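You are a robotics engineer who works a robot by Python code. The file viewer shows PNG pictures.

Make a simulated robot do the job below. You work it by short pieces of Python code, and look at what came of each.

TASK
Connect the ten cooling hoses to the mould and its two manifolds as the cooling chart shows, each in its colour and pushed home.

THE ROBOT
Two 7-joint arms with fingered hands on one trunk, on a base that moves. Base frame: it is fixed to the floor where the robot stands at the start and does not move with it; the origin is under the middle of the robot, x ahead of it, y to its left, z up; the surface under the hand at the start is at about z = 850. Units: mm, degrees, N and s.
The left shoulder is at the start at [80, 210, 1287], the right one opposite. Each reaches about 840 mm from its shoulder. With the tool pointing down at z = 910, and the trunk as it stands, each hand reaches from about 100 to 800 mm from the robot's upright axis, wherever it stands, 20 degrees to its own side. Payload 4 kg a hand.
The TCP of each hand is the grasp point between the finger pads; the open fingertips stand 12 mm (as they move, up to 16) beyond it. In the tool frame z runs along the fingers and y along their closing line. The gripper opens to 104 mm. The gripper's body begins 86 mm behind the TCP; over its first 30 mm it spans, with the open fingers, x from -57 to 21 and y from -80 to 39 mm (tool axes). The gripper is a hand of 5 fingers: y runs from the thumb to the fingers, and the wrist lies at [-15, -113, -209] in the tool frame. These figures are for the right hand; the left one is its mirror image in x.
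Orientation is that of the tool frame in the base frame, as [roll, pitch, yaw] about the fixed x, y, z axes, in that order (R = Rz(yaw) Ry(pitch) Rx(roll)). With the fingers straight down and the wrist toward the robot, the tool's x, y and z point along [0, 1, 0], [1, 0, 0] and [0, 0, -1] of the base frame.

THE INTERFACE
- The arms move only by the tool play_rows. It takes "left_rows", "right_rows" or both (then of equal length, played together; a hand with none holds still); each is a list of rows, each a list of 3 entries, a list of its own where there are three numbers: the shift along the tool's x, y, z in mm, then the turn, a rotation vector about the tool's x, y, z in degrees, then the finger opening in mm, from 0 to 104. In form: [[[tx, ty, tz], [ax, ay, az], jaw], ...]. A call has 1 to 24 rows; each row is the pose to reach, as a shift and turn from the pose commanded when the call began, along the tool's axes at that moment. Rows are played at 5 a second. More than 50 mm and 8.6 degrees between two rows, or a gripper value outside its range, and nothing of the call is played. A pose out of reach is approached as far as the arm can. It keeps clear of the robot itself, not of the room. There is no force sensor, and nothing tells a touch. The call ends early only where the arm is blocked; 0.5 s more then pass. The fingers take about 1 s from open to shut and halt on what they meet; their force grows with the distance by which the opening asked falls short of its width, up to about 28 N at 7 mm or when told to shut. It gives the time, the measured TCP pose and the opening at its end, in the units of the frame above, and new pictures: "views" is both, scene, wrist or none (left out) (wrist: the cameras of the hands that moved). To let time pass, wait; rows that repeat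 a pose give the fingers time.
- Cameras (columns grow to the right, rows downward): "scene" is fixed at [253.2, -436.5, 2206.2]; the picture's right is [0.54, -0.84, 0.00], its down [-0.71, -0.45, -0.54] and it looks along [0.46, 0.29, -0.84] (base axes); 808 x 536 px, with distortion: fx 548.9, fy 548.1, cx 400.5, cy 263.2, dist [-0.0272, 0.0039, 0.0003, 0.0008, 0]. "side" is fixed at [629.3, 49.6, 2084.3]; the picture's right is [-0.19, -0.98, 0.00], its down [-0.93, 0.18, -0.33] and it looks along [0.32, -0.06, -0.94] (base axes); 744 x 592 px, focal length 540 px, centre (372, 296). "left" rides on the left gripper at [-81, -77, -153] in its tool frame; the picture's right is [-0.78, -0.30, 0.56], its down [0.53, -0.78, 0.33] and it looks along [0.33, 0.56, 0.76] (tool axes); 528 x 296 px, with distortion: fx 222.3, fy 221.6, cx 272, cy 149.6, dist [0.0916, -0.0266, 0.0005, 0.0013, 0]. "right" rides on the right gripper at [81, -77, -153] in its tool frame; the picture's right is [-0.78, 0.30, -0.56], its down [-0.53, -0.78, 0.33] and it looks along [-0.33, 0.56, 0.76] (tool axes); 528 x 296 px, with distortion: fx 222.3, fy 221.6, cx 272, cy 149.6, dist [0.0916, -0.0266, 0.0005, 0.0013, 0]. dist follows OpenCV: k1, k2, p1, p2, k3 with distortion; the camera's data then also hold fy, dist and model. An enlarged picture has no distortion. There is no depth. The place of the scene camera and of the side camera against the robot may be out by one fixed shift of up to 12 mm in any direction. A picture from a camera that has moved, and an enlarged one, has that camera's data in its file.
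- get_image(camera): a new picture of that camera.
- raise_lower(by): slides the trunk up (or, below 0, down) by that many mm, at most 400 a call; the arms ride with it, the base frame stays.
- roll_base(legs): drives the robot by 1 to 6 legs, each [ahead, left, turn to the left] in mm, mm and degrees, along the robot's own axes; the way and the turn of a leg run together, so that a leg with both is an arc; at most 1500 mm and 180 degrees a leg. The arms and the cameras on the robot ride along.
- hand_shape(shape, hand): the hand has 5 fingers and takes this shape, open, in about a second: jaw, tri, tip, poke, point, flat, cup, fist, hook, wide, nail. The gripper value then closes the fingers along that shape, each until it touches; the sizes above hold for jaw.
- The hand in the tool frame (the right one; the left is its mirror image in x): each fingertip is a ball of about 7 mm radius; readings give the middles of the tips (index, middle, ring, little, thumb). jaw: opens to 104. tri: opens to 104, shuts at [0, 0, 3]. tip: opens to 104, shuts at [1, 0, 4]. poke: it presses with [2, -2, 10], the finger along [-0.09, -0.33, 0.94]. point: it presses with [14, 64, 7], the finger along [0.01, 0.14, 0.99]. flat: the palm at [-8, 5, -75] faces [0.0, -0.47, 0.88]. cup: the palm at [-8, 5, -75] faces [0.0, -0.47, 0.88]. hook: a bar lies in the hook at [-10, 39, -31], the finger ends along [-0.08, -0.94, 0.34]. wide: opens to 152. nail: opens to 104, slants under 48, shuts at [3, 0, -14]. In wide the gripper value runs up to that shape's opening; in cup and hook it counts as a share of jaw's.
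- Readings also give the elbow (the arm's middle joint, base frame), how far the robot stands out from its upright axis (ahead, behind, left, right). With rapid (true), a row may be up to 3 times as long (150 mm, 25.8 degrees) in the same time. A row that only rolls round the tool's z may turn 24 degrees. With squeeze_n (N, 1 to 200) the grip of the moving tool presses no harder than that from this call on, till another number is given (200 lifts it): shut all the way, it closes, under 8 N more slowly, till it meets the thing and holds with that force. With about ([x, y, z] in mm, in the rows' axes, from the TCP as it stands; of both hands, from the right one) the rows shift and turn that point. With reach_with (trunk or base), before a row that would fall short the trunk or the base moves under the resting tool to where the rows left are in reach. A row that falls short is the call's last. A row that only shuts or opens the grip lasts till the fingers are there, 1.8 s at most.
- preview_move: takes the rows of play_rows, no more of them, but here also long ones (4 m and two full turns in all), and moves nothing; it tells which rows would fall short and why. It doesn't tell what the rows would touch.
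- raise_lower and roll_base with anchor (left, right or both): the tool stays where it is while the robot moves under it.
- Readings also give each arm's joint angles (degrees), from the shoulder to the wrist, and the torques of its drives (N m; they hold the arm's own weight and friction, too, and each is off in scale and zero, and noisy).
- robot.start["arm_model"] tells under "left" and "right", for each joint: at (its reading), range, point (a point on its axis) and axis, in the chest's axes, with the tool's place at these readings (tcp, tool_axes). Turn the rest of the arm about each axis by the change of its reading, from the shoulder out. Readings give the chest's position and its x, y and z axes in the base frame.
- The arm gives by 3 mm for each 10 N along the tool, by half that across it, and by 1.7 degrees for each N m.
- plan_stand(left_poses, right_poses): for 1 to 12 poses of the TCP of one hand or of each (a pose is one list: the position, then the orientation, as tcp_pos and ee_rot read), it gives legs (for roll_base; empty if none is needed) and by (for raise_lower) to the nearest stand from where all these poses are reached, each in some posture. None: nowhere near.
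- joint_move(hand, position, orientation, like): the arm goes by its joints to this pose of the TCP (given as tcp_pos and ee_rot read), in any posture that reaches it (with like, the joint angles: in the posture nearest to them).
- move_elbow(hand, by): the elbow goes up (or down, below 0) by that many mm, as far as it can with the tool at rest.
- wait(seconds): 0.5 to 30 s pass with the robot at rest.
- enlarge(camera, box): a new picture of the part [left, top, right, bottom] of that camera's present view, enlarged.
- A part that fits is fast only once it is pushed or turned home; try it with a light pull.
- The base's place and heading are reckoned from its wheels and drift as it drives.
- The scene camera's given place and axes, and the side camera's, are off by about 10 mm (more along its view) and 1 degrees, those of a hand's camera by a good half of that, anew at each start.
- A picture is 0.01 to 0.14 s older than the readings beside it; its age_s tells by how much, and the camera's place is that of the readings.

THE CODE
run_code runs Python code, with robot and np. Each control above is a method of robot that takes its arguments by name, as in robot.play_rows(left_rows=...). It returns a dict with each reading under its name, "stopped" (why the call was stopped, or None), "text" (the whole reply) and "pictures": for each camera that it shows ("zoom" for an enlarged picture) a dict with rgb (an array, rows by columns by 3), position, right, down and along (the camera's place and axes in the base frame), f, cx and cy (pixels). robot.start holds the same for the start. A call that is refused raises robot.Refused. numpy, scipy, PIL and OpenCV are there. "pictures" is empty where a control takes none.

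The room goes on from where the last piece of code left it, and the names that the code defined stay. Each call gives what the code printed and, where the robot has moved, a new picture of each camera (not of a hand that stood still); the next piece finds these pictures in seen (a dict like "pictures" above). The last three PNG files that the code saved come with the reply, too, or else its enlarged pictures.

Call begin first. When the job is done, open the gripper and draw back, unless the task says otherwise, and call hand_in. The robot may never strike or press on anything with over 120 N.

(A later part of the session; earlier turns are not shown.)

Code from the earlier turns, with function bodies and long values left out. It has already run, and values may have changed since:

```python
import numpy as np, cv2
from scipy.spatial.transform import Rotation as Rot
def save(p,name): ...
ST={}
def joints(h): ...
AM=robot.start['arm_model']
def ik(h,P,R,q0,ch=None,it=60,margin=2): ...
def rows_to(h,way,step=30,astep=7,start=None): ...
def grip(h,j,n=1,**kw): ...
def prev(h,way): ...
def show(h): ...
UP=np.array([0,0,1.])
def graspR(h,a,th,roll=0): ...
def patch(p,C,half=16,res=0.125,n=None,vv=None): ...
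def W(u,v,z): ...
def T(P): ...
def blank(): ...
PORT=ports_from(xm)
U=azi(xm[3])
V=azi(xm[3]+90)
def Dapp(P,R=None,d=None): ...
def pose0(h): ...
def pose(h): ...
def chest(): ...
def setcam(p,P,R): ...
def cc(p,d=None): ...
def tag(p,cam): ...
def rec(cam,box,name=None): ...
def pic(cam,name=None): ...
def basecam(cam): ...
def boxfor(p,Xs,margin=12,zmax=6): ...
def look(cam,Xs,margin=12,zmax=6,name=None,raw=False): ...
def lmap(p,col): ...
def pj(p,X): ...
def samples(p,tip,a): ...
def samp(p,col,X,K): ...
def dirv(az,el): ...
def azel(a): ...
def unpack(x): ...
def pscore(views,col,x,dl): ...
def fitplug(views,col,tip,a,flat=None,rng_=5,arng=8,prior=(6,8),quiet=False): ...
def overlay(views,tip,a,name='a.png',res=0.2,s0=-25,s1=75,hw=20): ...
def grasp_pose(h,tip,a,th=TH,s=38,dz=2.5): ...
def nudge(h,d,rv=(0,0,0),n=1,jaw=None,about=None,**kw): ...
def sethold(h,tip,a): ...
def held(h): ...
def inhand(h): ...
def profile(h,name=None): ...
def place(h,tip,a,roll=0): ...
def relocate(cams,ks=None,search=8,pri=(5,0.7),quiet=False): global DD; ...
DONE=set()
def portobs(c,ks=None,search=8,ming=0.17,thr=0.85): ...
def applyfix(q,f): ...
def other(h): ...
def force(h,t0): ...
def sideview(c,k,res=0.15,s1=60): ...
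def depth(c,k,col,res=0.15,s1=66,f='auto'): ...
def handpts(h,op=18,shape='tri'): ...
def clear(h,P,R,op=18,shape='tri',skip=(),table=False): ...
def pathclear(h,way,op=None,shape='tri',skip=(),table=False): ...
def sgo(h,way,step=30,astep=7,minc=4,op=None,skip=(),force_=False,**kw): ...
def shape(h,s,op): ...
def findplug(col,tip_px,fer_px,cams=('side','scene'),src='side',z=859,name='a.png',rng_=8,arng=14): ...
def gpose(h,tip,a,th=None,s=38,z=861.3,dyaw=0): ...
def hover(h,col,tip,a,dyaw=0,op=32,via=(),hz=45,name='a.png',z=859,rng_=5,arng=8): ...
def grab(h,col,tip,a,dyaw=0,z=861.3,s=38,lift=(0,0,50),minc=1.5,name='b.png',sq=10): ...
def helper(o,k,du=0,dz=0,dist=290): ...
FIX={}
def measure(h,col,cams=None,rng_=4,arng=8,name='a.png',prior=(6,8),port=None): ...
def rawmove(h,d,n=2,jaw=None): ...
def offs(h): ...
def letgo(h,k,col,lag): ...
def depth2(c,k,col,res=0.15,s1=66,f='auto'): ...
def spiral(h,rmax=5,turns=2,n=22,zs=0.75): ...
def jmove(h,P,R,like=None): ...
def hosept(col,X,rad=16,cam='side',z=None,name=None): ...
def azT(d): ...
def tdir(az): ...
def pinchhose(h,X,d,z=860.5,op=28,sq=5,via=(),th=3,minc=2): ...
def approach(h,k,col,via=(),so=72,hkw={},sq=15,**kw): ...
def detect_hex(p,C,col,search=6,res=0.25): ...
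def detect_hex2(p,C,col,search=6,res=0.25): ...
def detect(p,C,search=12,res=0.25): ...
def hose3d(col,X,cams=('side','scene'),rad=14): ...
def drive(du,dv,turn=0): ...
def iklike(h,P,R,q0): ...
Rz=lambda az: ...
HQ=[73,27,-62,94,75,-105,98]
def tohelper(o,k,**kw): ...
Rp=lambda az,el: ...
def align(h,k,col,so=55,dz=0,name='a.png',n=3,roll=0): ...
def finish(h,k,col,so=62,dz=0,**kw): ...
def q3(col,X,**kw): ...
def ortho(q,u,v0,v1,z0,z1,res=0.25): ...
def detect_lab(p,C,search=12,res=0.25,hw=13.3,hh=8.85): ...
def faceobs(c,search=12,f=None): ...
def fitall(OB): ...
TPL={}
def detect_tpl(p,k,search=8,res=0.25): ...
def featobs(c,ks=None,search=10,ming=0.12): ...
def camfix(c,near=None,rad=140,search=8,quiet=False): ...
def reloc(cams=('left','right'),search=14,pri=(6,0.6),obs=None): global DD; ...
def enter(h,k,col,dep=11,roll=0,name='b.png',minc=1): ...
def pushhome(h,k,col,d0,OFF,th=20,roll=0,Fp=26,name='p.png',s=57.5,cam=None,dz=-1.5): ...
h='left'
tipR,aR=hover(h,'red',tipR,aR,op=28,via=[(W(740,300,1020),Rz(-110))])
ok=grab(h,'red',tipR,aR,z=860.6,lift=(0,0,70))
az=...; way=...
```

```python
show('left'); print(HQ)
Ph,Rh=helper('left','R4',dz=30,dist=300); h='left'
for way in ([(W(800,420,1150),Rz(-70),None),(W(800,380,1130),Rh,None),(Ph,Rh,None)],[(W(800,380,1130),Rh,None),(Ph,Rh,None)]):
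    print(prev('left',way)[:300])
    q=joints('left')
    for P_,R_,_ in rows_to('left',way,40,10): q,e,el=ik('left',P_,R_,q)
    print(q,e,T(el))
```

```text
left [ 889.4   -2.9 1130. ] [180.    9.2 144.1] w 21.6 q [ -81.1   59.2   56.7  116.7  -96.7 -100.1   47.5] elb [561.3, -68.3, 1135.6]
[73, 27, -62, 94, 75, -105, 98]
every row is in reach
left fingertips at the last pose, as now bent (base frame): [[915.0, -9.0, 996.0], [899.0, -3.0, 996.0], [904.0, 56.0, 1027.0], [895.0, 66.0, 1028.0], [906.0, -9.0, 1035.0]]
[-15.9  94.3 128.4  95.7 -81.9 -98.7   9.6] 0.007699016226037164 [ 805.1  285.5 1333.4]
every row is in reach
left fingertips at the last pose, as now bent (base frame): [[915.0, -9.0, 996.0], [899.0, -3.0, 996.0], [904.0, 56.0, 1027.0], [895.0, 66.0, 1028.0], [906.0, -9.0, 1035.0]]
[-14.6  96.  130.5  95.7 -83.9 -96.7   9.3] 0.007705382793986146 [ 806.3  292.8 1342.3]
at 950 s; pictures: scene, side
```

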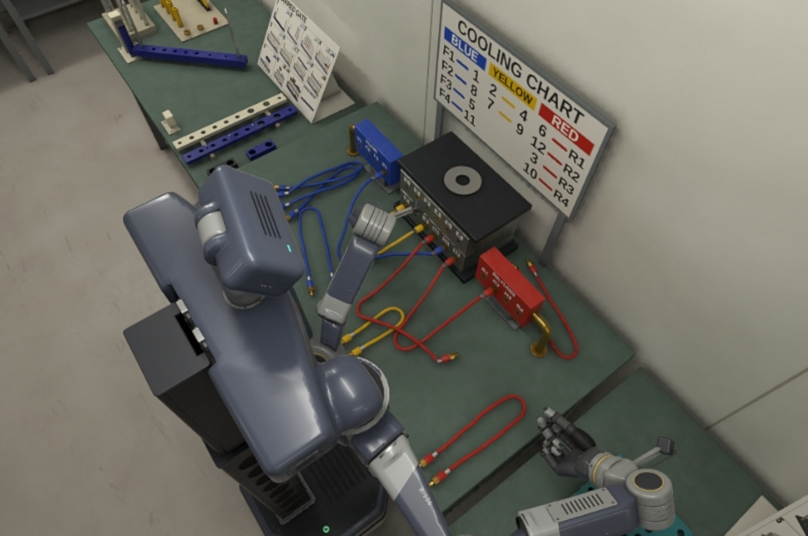

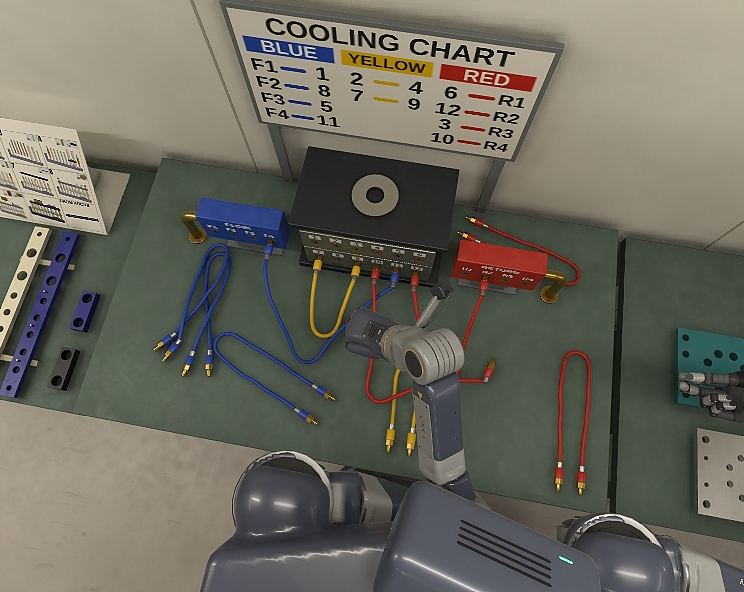

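```python
def tohelper(o,k,**kw):
    Ph,Rh=helper(o,k,**kw); p,R=pose(o); sg=1 if o=='left' else -1
    if joints(o)[2]<0 and joints(o)[4]>20 and np.degrees(np.linalg.norm(Rot.from_matrix(R.T@Rh).as_rotvec()))<20:
        return sgo(o,[(Ph,Rh)])
    t=T(p); up=W(min(t[0],830),t[1],max(t[2],1130)); sgo(o,[(up,None)])
    Pu=W(800,T(Ph)[1],1130)
    try: jmove(o,Pu,Rh,like=HQ)
    except robot.Refused as e:
        print('refused; via')
        vb=T(Dapp(np.r_[ST['robot x, y, heading'][:2],0]))[1]
        sgo(o,[(W(800,vb+sg*260,1130),graspR(o,tdir(-sg*70),9))]); show(o)
        jmove(o,W(800,vb+sg*260,1130),Rh,like=HQ); sgo(o,[(Pu,Rh)])
    sgo(o,[(Ph,Rh)]); show(o)
tohelper('left','R4',dz=30,dist=300)
```

```text
refused; via
left [ 904.4  120.3 1130.9] [179.9   8.9  89.4] w 21.6 q [ -43.7   78.1   70.5  140.1  -57.7 -105.3  -59.6] elb [733.9, -99.7, 1227.2]
left [ 912.6   -8.6 1015. ] [-95.1   0.1 159.7] w 21.6 q [ 78.2  48.9 -86.8  96.6  95.4 -83.4 105.1] elb [726.8, 373.2, 1101.1]
at 963 s; pictures: scene, left, side
```

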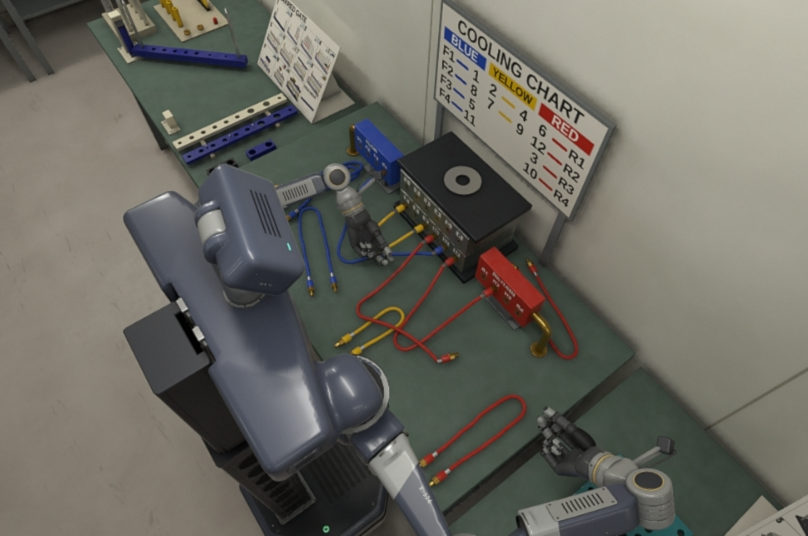

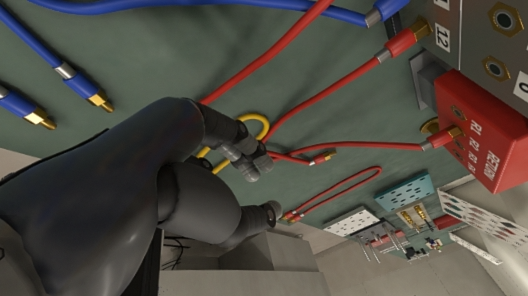

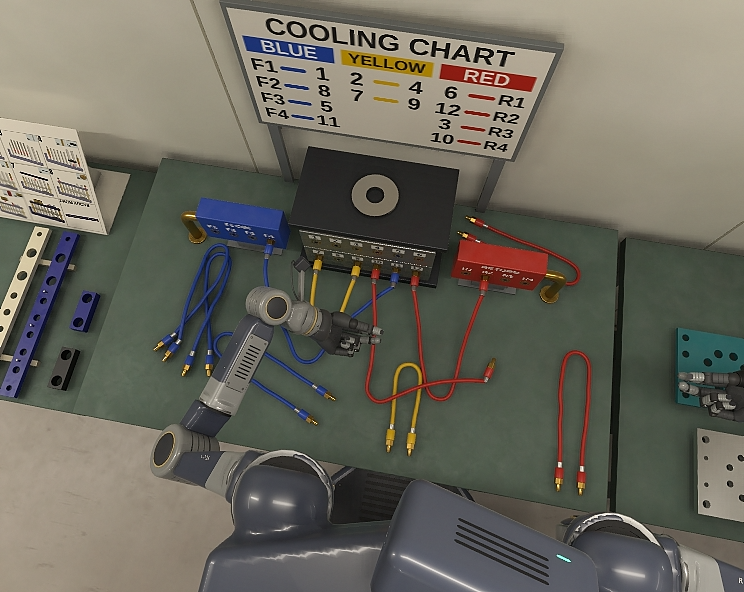

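```python
WQ=[-65,75,75,120,-100,-75,40]
def towork(h,P,R=None):
    sg=1 if h=='left' else -1; R=graspR(h,U,9) if R is None else R
    vb=T(Dapp(np.r_[ST['robot x, y, heading'][:2],0]))[1]; t=T(pose(h)[0])
    if joints(h)[2]<0 or joints(h)[4]>20:
        sgo(h,[(W(min(t[0],820),t[1],max(t[2],1130)),None),(W(800,vb+sg*260,1130),None)])
        jmove(h,W(800,vb+sg*260,1130),graspR(h,tdir(-sg*70),9),like=[-44,78,70,140,-58,-105,-60])
    sgo(h,[(P,R)]); show(h)
h='right'
towork(h,W(850,60,1010),graspR(h,U,20))
reloc()
f=camfix(h,None); 
q=applyfix(look(h,[PORT['R1']+UP*60+V*25,PORT['R4']+UP*60-V*25,PORT['R1']-UP*15,PORT['R4']-UP*15],margin=10),f)
save(q,'s1.png'); save(ortho(q,1039.5,-10,185,935,1030,0.25),'s2.png')
```

```text
right [ 815.6 -252.6 1010.1] [179.9 -20.  -20.9] w 21.0 q [ -97.    65.6   92.6  105.8 -101.5  -72.4   92.9] elb [521.1, 45.3, 1174.4]
DD [ 4.6 -5.7] -0.95 n 7 res med 0.32 max 1.11
  fix right [-0.4 -0.9 -0.6] [-0.06, 0.08, 0.04] pR3 pR4 res 0.11
at 974 s; pictures: scene, right, side, s1.png, s2.png
```

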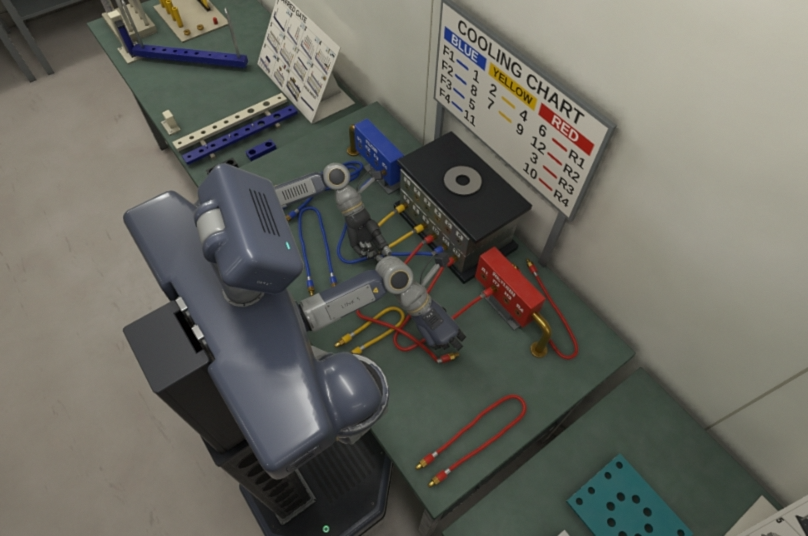

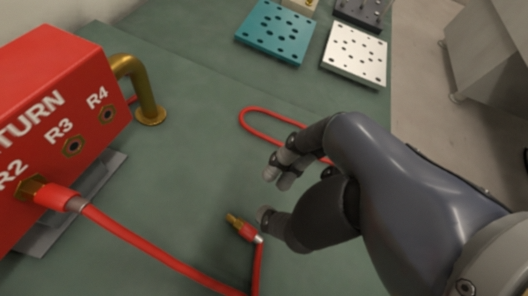

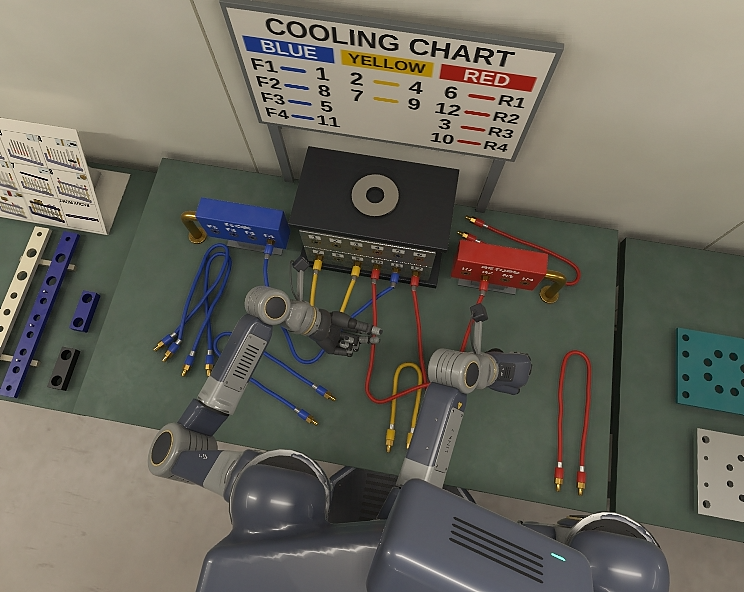

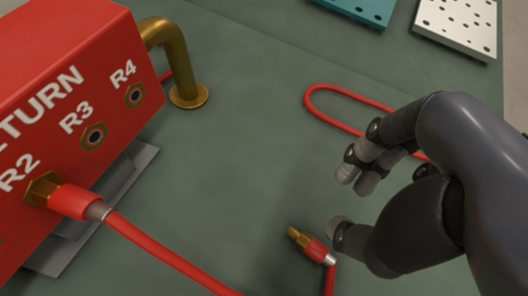

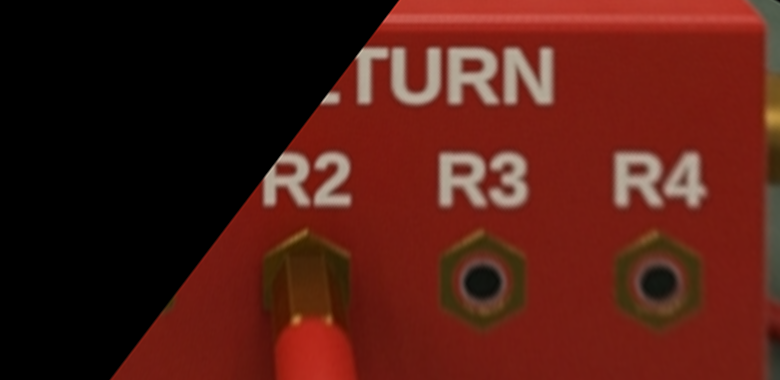

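```python
def mktpl(c,ks,name='s2.png'):
    f=camfix(c,PORT[ks[1]],rad=120); ims=[]
    for k_ in ks:
        C=PORT[k_]+UP*26
        q=applyfix(look(c,[C+V*18+UP*14,C-V*18+UP*14,C+V*18-UP*40,C-V*18-UP*40],margin=10),f)
        cs=pj(q,np.array([C+a*V*15+b*UP*10 for a in(1,-1) for b in(1,-1)])); H,Wd=q['rgb'].shape[:2]
        if cs.min()<1 or cs[:,0].max()>Wd-2 or cs[:,1].max()>H-2: print('no',k_); continue
        im=patch(q,C,14,0.25); t=im[56-38:56+39]
        TPL[k_]=(C,t[...,1].astype(np.float32)); ims.append(t)
        if k_ not in DONE:
            d=detect(q,PORT[k_],search=5); print(k_,d and (round(d[1],2),T(d[2]-PORT[k_])))
    save(np.hstack(ims),name)
sgo(h,[(W(835,95,1010),graspR(h,tdir(8),30))])
mktpl(h,['R1','R2','R3','R4'])
f=camfix('left',PORT['R4']); f=camfix('right',PORT['R4'])
tipR,aR=findplug('red',(458,355),(439,359),src='scene',cams=('scene','right'))
```

```text
fix right [-0.1 -0.7 -0.5] [-0.07, 0.06, 0.03] pR1 pR3 pR4 res 0.09
R1 (0.98, array([0., 0., 0.]))
R3 (0.97, array([-0.,  0.,  0.]))
R4 (0.99, array([ 0. , -0.1, -0.2]))
  fix left [-0.1 -1.5 -0.9] [0.06, 0.05, 0.27] pR1 lR1 lR2 lR3 pR4 lR4 res 0.18
  fix right [-0.2 -0.7 -0.5] [-0.08, 0.06, 0.03] pR1 lR1 lR2 pR3 lR3 pR4 lR4 res 0.11
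plug tip [883.3  49.8 859. ] az -15.6 el 0.0 sd [0.1 0.1 0.1 0.3 0.3] [('scene', 52, 0.17), ('right', 8, 0.33)]
at 976 s; pictures: scene, right, side, s2.png, a.png
```

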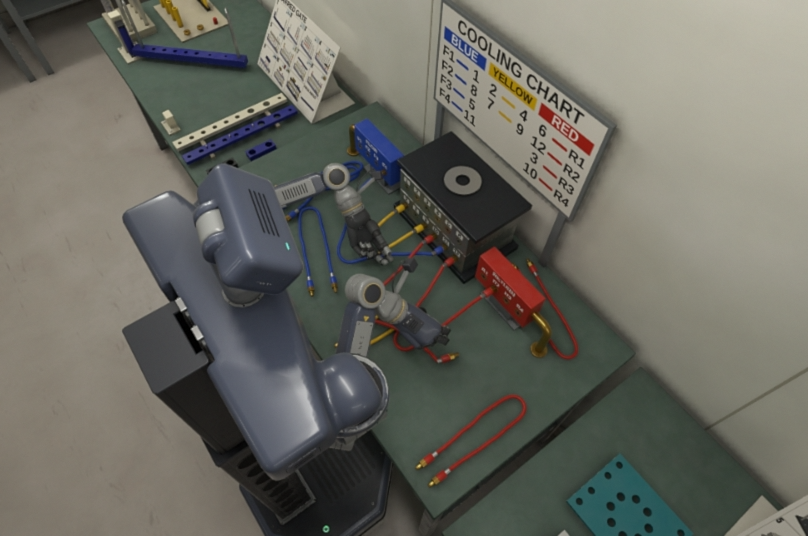

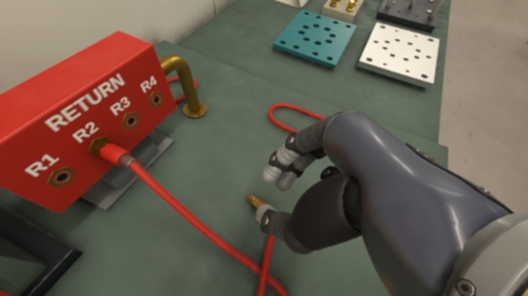

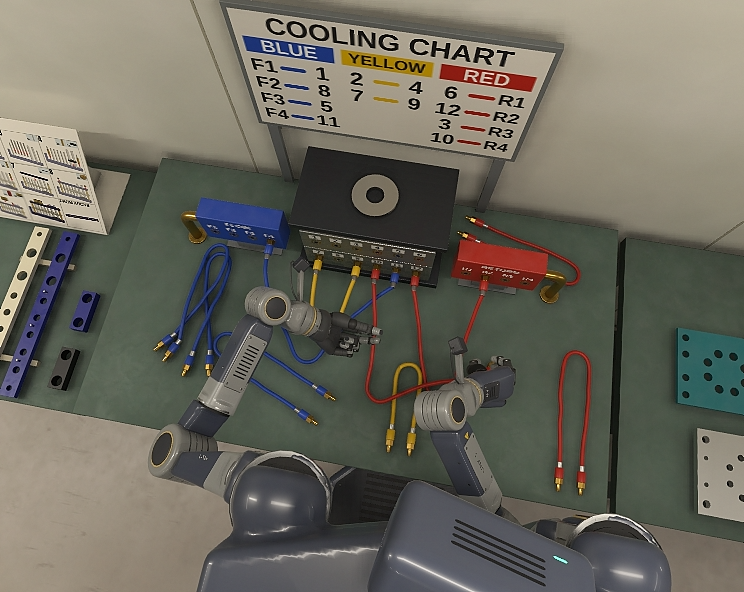

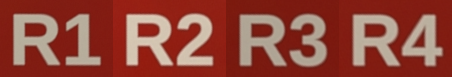

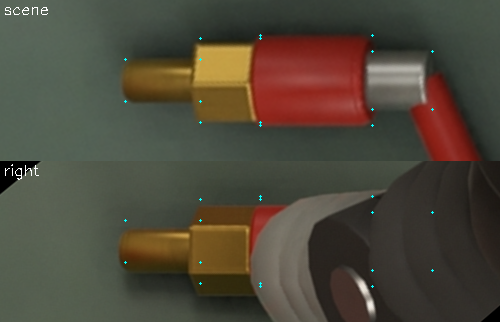

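```python
h='right';k='R4';o='left'
tipR,aR=hover(h,'red',tipR,aR,op=30)
ok=grab(h,'red',tipR,aR,z=860.6,lift=(0,0,60)); print(ok)
if ok:
    FIX.clear(); grip(h,0,2,squeeze_n=15)
    sgo(h,[place(h,W(920,35,955),U),place(h,PORT[k]-U*80,U)],step=12,astep=5)
    measure(h,'red',port=k,arng=10)
    print(align(h,k,'red',so=66))
```

```text
plug tip [884.5  51.6 859. ] az -15.9 el 0.0 sd [0.1 0.1 0.1 0.3 0.3] [('right', 52, 0.15)]
  at [847.2  60.4 862.7] err [ 0.2  1.8 -2.1]
  width 13.3 12.6 [[9.5, 11.8, 3.7], [-9.4, 13.1, 2.8], [1.6, -16.5, 3.2]]
True
  fix right [ 0.3 -0.4 -0.1] [-0.01, 0.04, 0.08] pR3 lR3 pR4 lR4 res 0.10
  fix left [-0.  -1.2 -1.2] [0.07, 0.04, 0.27] pR1 lR1 lR2 lR3 pR4 res 0.21
plug tip [960.5  22.3 958.3] az -0.1 el -2.0 sd [0.  0.1 0.2 0.4 0.5] [('right', 46, 0.2), ('left', 37, 0.08)]
   sleeve mid in tool [-0.1 -1.6  4.2] tilt 11.1 yaw 0.0 w 12.1
   tip-port [-78.9   1.8  -1.1]
  fix right [-0.1 -0.5  0.4] [-0.04, 0.07, 0.06] pR3 lR3 pR4 lR4 res 0.13
  fix left [ 0.  -1.2 -1.1] [0.03, 0.06, 0.23] pR1 lR1 lR2 lR3 pR4 lR4 res 0.18
plug tip [973.1  22.1 959.9] az 0.9 el 0.4 sd [0.1 0.1 0.2 0.4 0.4] [('right', 46, 0.2), ('left', 37, 0.08)]
   sleeve mid in tool [-0.5 -2.4  1.7] tilt 10.9 yaw -0.9 w 12.9
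   tip-port [-66.4   1.6   0.5]
True
at 987 s; pictures: scene, right, side, b.png, a.png
```

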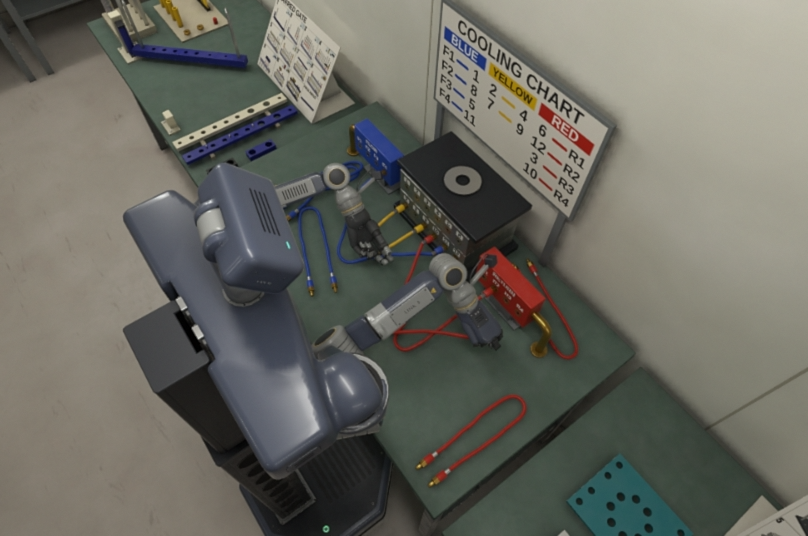

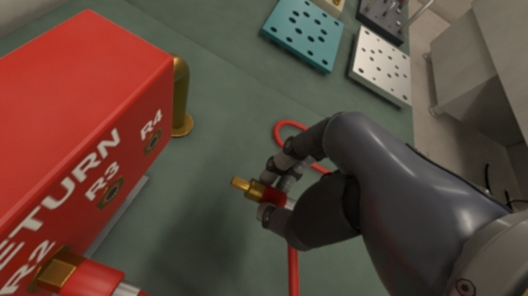

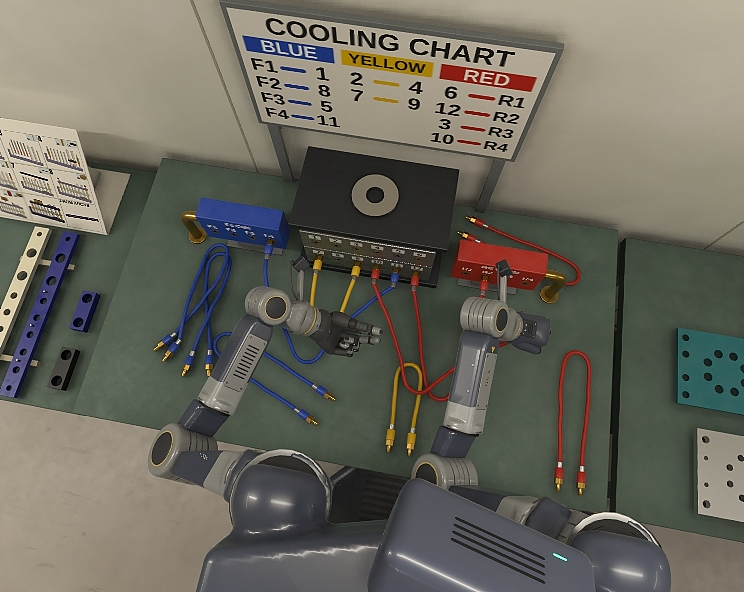

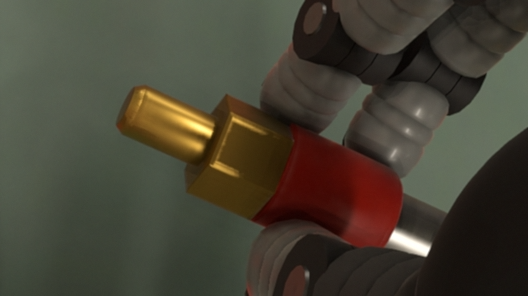

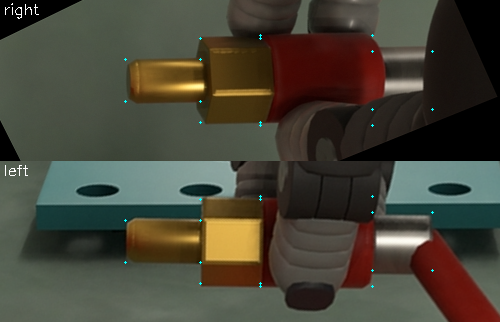

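```python
print(align(h,k,'red',so=62))
d,lag=enter(h,k,'red'); print(d,lag)
if d>7:
    OFF=offs(h); d=letgo(h,k,'red',lag)
    if d>6: pushhome(h,k,'red',d,OFF,dz=-0.8)
```

```text
fix right [ 0.1 -0.4 -0.7] [0.01, 0.07, 0.09] pR3 lR3 pR4 lR4 res 0.16
  fix left [-0.1 -1.1 -1.3] [0.05, 0.06, 0.31] pR1 lR1 lR2 lR3 pR4 res 0.18
plug tip [977.3  20.6 959.8] az 0.8 el 0.3 sd [0.1 0.1 0.1 0.4 0.4] [('right', 47, 0.16), ('left', 38, 0.08)]
   sleeve mid in tool [-0.9 -1.9  3.8] tilt 10.6 yaw -1.4 w 12.9
   tip-port [-62.2   0.2   0.4]
True
  clear (10.2, 'R')
  offs [-0.  -0.5 -0.6]
plug tip [1034.8   20.4  959.5] az 0.3 el 0.1 sd [0.3 1.4 0.5 1.3 0.5] [('left', 33, 0.08)]
  gap 4.6 dz -0.1 err [ 0.3 -0.4  0.8] nf 5
  enter [(7.6, 6.9, 1, 1, 1), (10.6, 8.1, 4, 1, 1), (13.6, 10.6, 7, 0, 1), (15.6, 11.3, 9, 1, 1), (17.6, 13.9, 8, 1, 1), (19.6, 15.6, 10, 0, 1)] depth 9.8 10.9
9.84999999999988 4.022274241868201
  released depth 10.4
  pinch err [0.9 1.1 0. ] w 5.2 [[2.1, 11.2, 4.0], [-0.7, -9.6, 2.7]] [ 2.6  0.2 -0.8]
     ('push', [15.3, 0.0, 0.0], [4.5, -1.3, -0.6], [27.0, 2.0, -1.0], 9.4)
     ('wig', 9.3, [17.0, -2.0, -2.0])
     ('push', [19.9, 0.0, 0.1], [10.6, 0.6, 0.2], [27.0, -3.0, -2.0], 15.1)
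   [[0.7, 11.0, 4.2], [-3.8, -9.6, 1.9]]
  DEPTH R4 15.7 15.3
at 1018 s; pictures: scene, right, side, a.png, b.png, p.png
```

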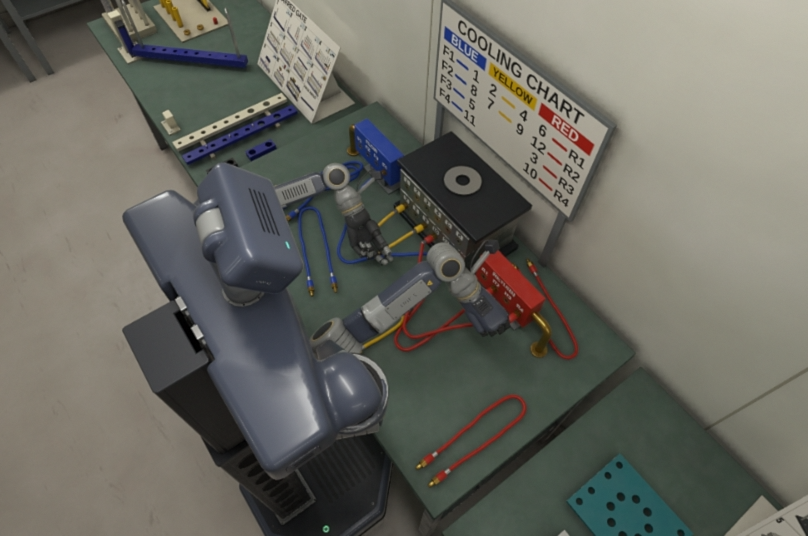

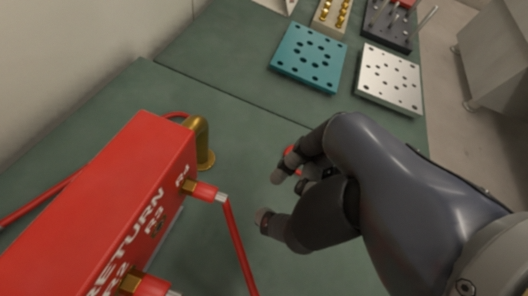

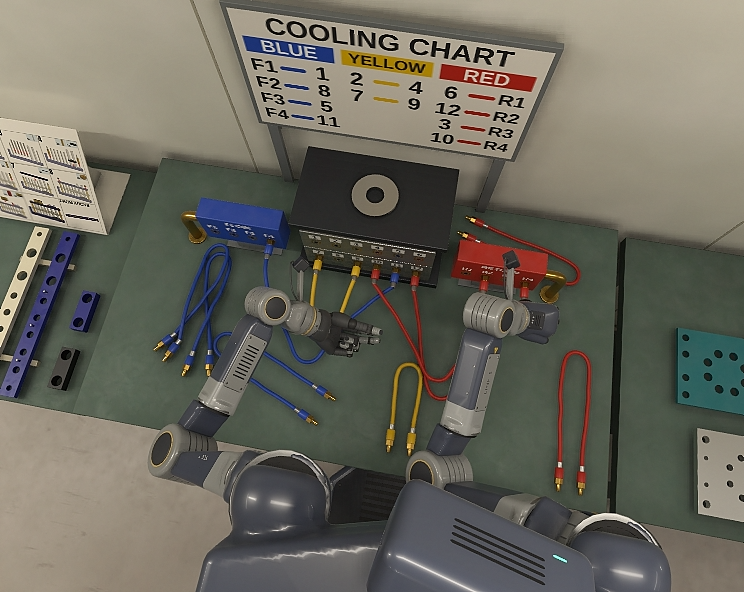

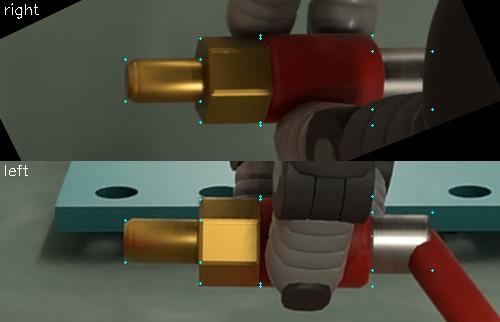

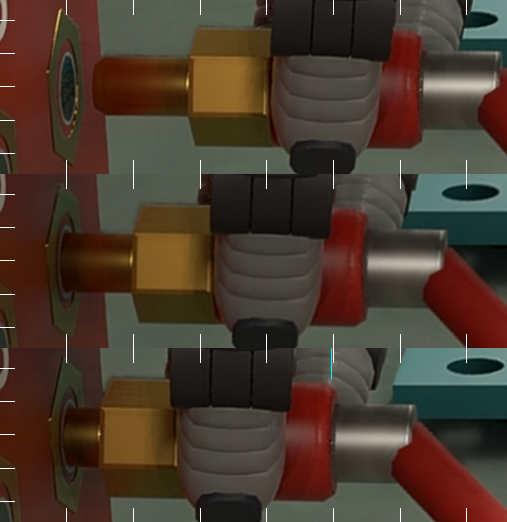

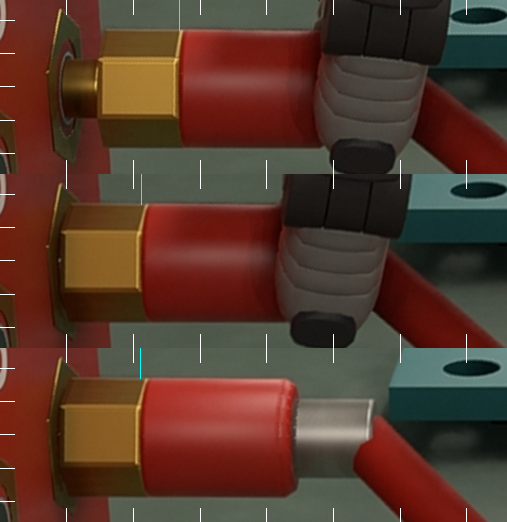

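```python
pushhome.__defaults__=pushhome.__defaults__[:-1]+(-0.8,)
sgo('right',[(W(880,0,1080),None)]); shape('right','tri',22)
sgo('right',[(W(820,-60,1130),None)])
drive(-105,-25)
tohelper('right','R1',dz=150,dist=420)
towork('left',W(720,250,1080),graspR('left',tdir(-90),9))
tipR,aR=findplug('red',(559,491),(560,466))
h='left'; P,R=gpose(h,tipR,aR)
print(prev(h,[(W(700,50,1020),Rz(-130),None),(P+UP*45,R,None),(P,R,None),(P+UP*100,R,None),(W(720,-70,1100),Rz(-130),None),(W(770,0,1200),Rz(-70),None),(W(830,130,1150),Rz(-20),None)]))
```

```text
base [338.8 158.4   0. ] -20.2
right [ 696.  -557.4 1134.1] [-95.    0.2 -20.4] w 21.0 q [  54.2   83.8  -71.8   20.5  113.2 -115.6   65.1] elb [429.4, -500.9, 1258.9]
left [ 762.2  -26.5 1078. ] [179.9   9.1  69.4] w 21.6 q [-86.8  70.1  87.  134.8 -46.  -83.9 -39.7] elb [416.3, -76.8, 1194.3]
plug tip [ 620.6 -114.5  859. ] az -179.9 el -0.1 sd [0.1 0.1 0.  0.3 0.3] [('side', 60, 0.23), ('scene', 49, 0.28)]
every row is in reach
left fingertips at the last pose, as now bent (base frame): [[840.0, -169.0, 1148.0], [827.0, -158.0, 1146.0], [791.0, -162.0, 1202.0], [780.0, -154.0, 1206.0], [808.0, -194.0, 1147.0]]
at 1044 s; pictures: scene, right, left, side, a.png
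```

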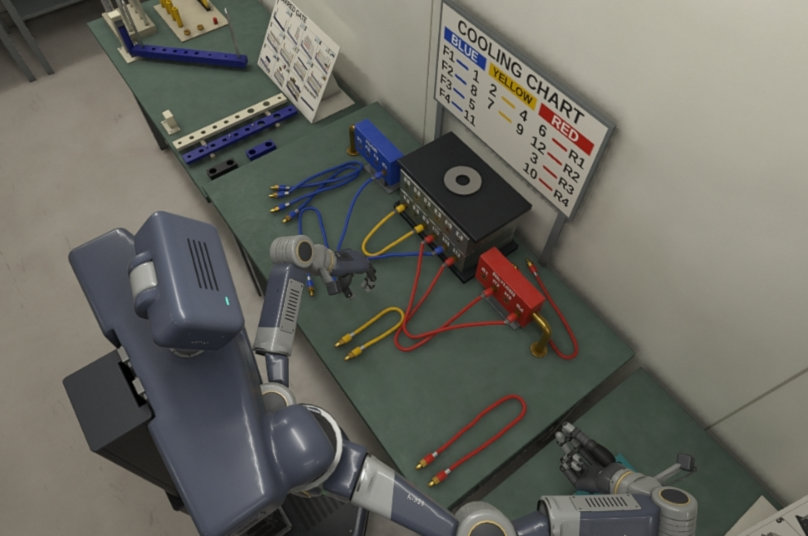

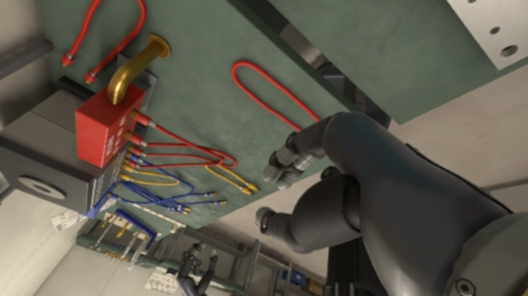

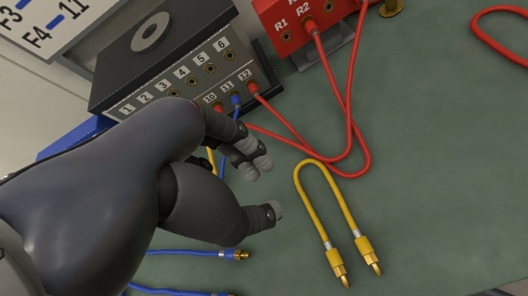

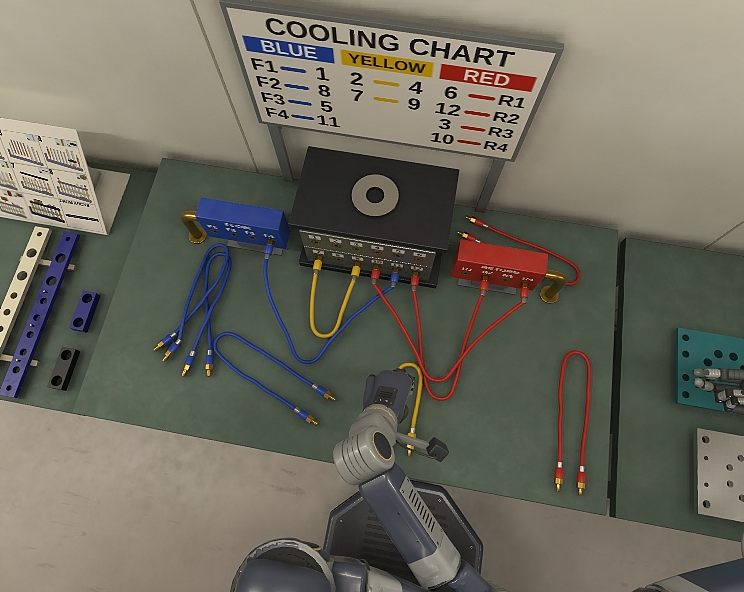

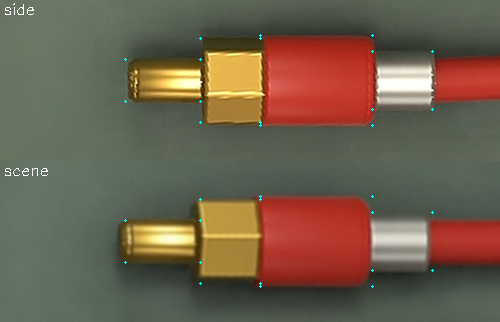

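```python
tohelper('left',6,dz=120,dist=200)
h='right'
sgo(h,[(W(760,-150,1130),None)])
P,R=gpose(h,tipR,aR)
jmove(h,W(700,-110,1100),graspR(h,tdir(165),9),like=[30,40,-40,110,20,-60,0]); show(h)
reloc()
print(prev(h,[(P+UP*45,R,None),(P,R,None),(P+UP*60,R,None),(W(730,-50,1030),Rz(150),None),(W(820,30,1080),Rz(115),None),(W(880,110,1070),Rz(70),None)]))
```

```text
left [ 959.1  122.7 1104.7] [-94.9   0.  160. ] w 21.6 q [  61.9   69.4  -65.1   56.6  107.7 -103.6   88.1] elb [716.6, 384.9, 1185.1]
right [ 611.9 -355.  1100.1] [-179.8   -9.   144.8] w 21.2 q [ 77.4  67.8 -69.1 102.7 106.7 -97.4 -45.5] elb [314.7, -479.3, 1179.3]
DD [ 3.1 -5.6] -0.82 n 36 res med 0.31 max 0.66
every row is in reach
right fingertips at the last pose, as now bent (base frame): [[882.0, -220.0, 1068.0], [871.0, -233.0, 1065.0], [836.0, -236.0, 1122.0], [827.0, -244.0, 1125.0], [849.0, -203.0, 1068.0]]
at 1058 s; pictures: scene, right, left, side, 2095_zoom.png, 2096_zoom.png, 2097_zoom.png
```

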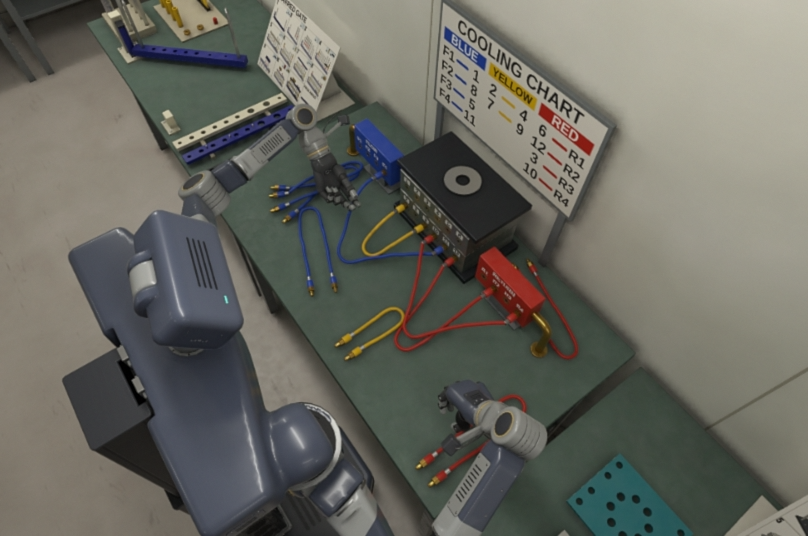

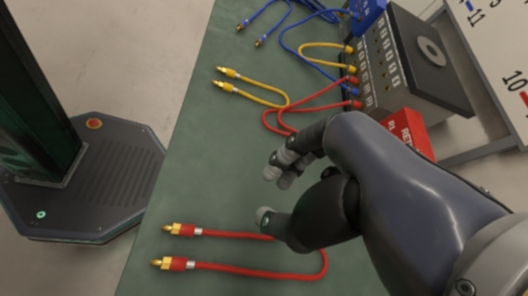

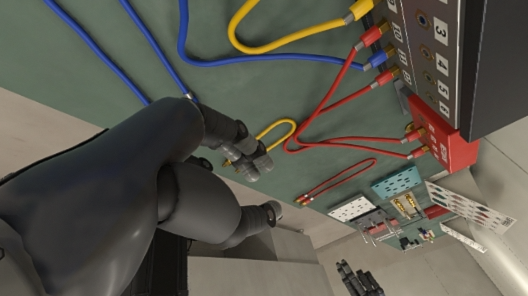

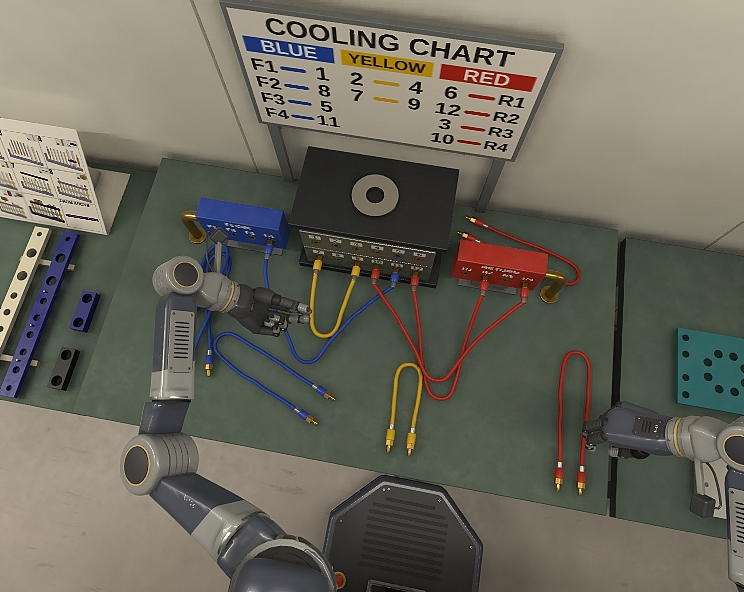

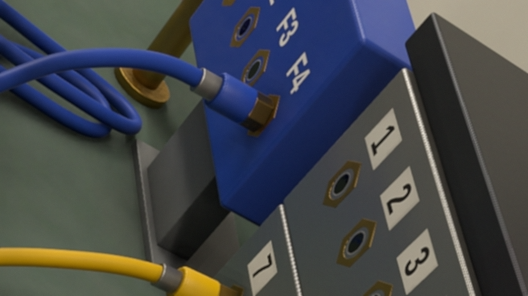

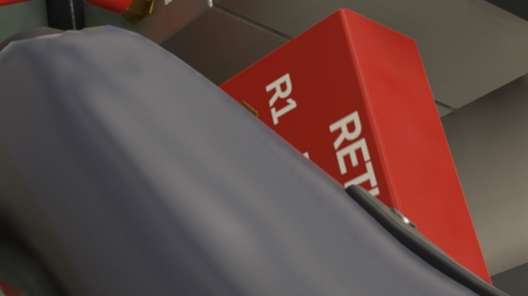

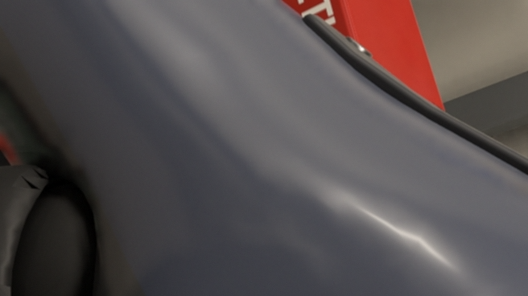

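```python
way=[(P+UP*45,R,None),(P,R,None),(P+UP*60,R,None),(W(730,-50,1030),Rz(150),None),(W(820,30,1080),Rz(115),None),(W(860,90,1070),Rz(70),None),(W(870,120,1050),Rz(30),None),(W(870,130,1030),Rz(0),None)]
print(prev(h,way)[:400])
q=joints(h)
for w in way:
    q,e,el=ik(h,w[0],w[1],q); print(q,round(e,1),T(el))
print(AM[h]['range'])
```

```text
every row is in reach
right fingertips at the last pose, as now bent (base frame): [[862.0, -213.0, 1028.0], [847.0, -207.0, 1025.0], [832.0, -175.0, 1082.0], [821.0, -170.0, 1085.0], [868.0, -175.0, 1028.0]]
[ 86.4  48.  -92.7  92.8  85.8 -92.7 -78.9] 0.0 [ 411.1 -280.8 1097.7]
[ 86.6  44.7 -96.2  86.8  82.4 -88.8 -84.4] 0.0 [ 409.7 -269.5 1085.8]
[ 86.1  49.  -91.1  94.6  87.  -94.1 -77. ] 0.1 [ 412.4 -283.8 1101. ]
[ 73.9  54.  -76.3 107.1  85.2 -84.7 -30.8] 0.2 [ 464.9 -292.4 1117.4]
[ 50.7  62.3 -71.2 108.1  60.4 -77.2  24.8] 0.0 [ 568.7 -272.3 1152.5]
[ 23.6  64.  -72.4 101.3  29.  -98.7  82.2] 0.2 [ 654.4 -181.9 1161. ]
[   4.3   79.9  -86.8   79.3   46.  -110.4  130.8] 0.0 [ 710.5  -99.6 1243.9]
[  -8.5   87.9 -101.2   57.2   71.5 -110.   156.4] 0.1 [ 717.5  -32.7 1290.6]
[[-107.0, 107.0], [-66.0, 124.0], [-147.0, 147.0], [2.0, 147.0], [-164.0, 164.0], [-115.0, 115.0], [-172.0, 172.0]]
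at 1058 s; pictures: scene, side
```

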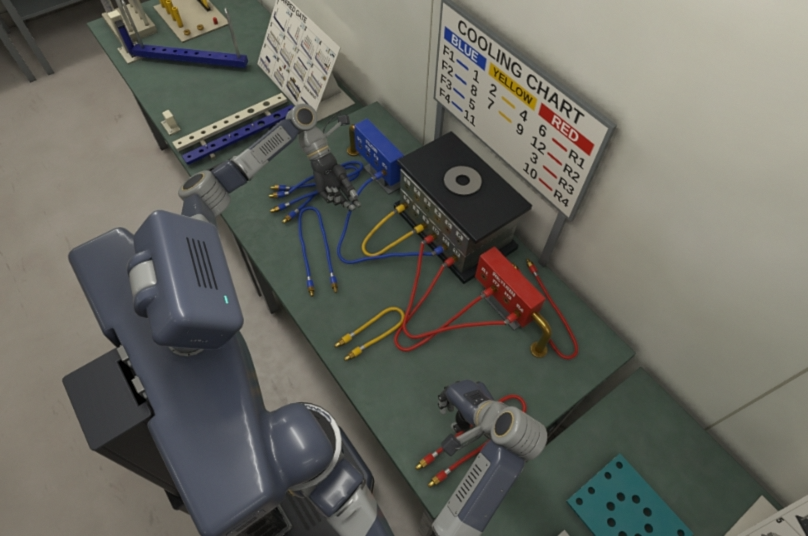

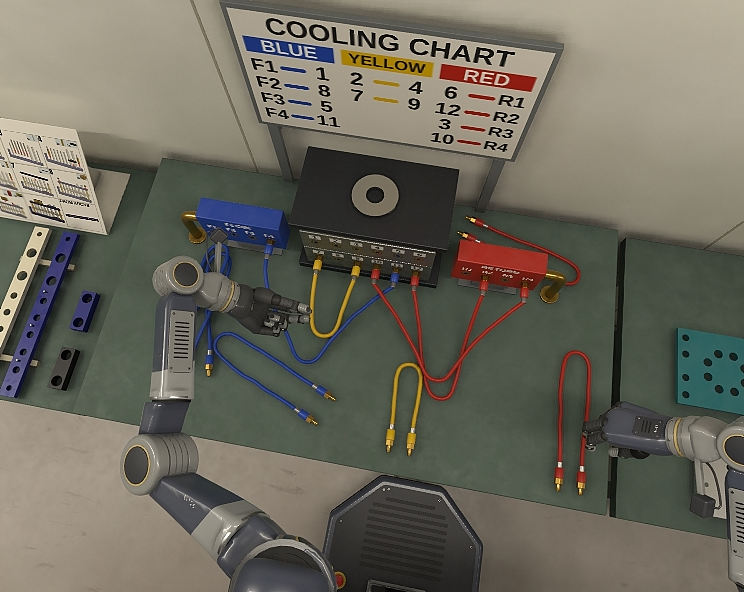

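```python
tipR,aR=hover(h,'red',tipR,aR,op=28)
ok=grab(h,'red',tipR,aR,z=860.6,lift=(4,0,50)); print(ok)
if ok:
    sgo(h,[(W(690,-85,970),Rz(170)),(W(745,-45,1030),Rz(150)),(W(820,30,1070),Rz(115))],step=14,astep=6)
    print(ST['right_gripper_width']); show(h)
```

```text
plug tip [ 620.7 -113.8  859. ] az 180.0 el 0.0 sd [0.1 0.1 0.1 0.3 0.3] [('right', 54, 0.09)]
  at [ 659.3 -113.1  863.1] err [-0.  -0.7 -2.5]
  width 14.7 12.3 [[9.0, 12.0, 3.7], [-9.2, 12.4, 3.8], [-0.9, -15.7, 3.3]]
True
13.2
right [ 775.7 -269.5 1070.6] [179.9  -9.2  94.5] w 13.2 q [ 52.   61.  -72.6 108.8  59.3 -76.2  24.4] elb [431.7, -460.7, 1146.3]
at 1071 s; pictures: scene, right, side, a.png, b.png
```

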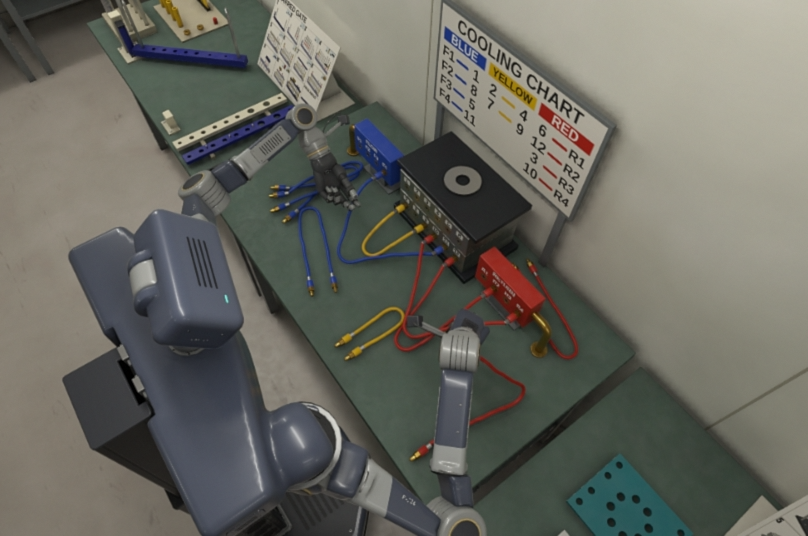

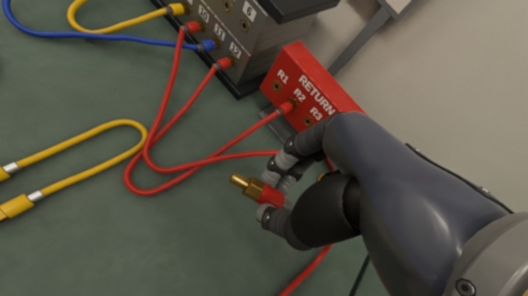

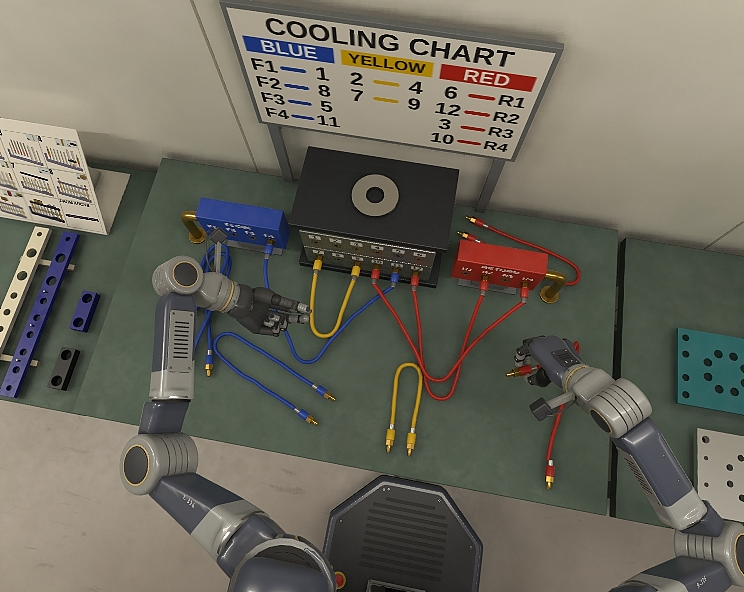

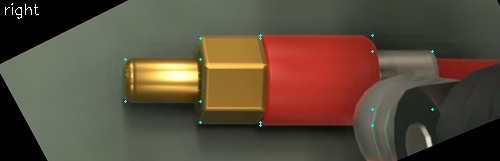

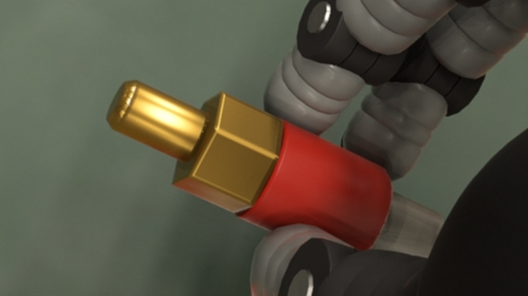

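```python
sgo('left',[(W(750,461,1100),None)])
sgo(h,[(W(800,40,1080),Rz(90))],step=14,astep=6)
drive(100,95); print(ST['right_gripper_width'])
sgo(h,[(W(900,170,1070),Rz(50)),(W(905,210,1050),Rz(0))],step=14,astep=6); show(h)
tohelper('left',6,dz=70,dist=290)
reloc(); blank()
```

```text
base [439.4 247.5   0. ] -20.5
13.2
right [ 920.4 -132.9 1049.5] [179.9  -9.  -20.4] w 13.2 q [  -1.6   90.   -99.3   77.8   76.6 -115.8  169.8] elb [777.6, -272.1, 1303.0]
DD [ 3.8 -8.3] -1.0 n 31 res med 0.24 max 1.14
at 1084 s; pictures: scene, right, left, side, z.png
```

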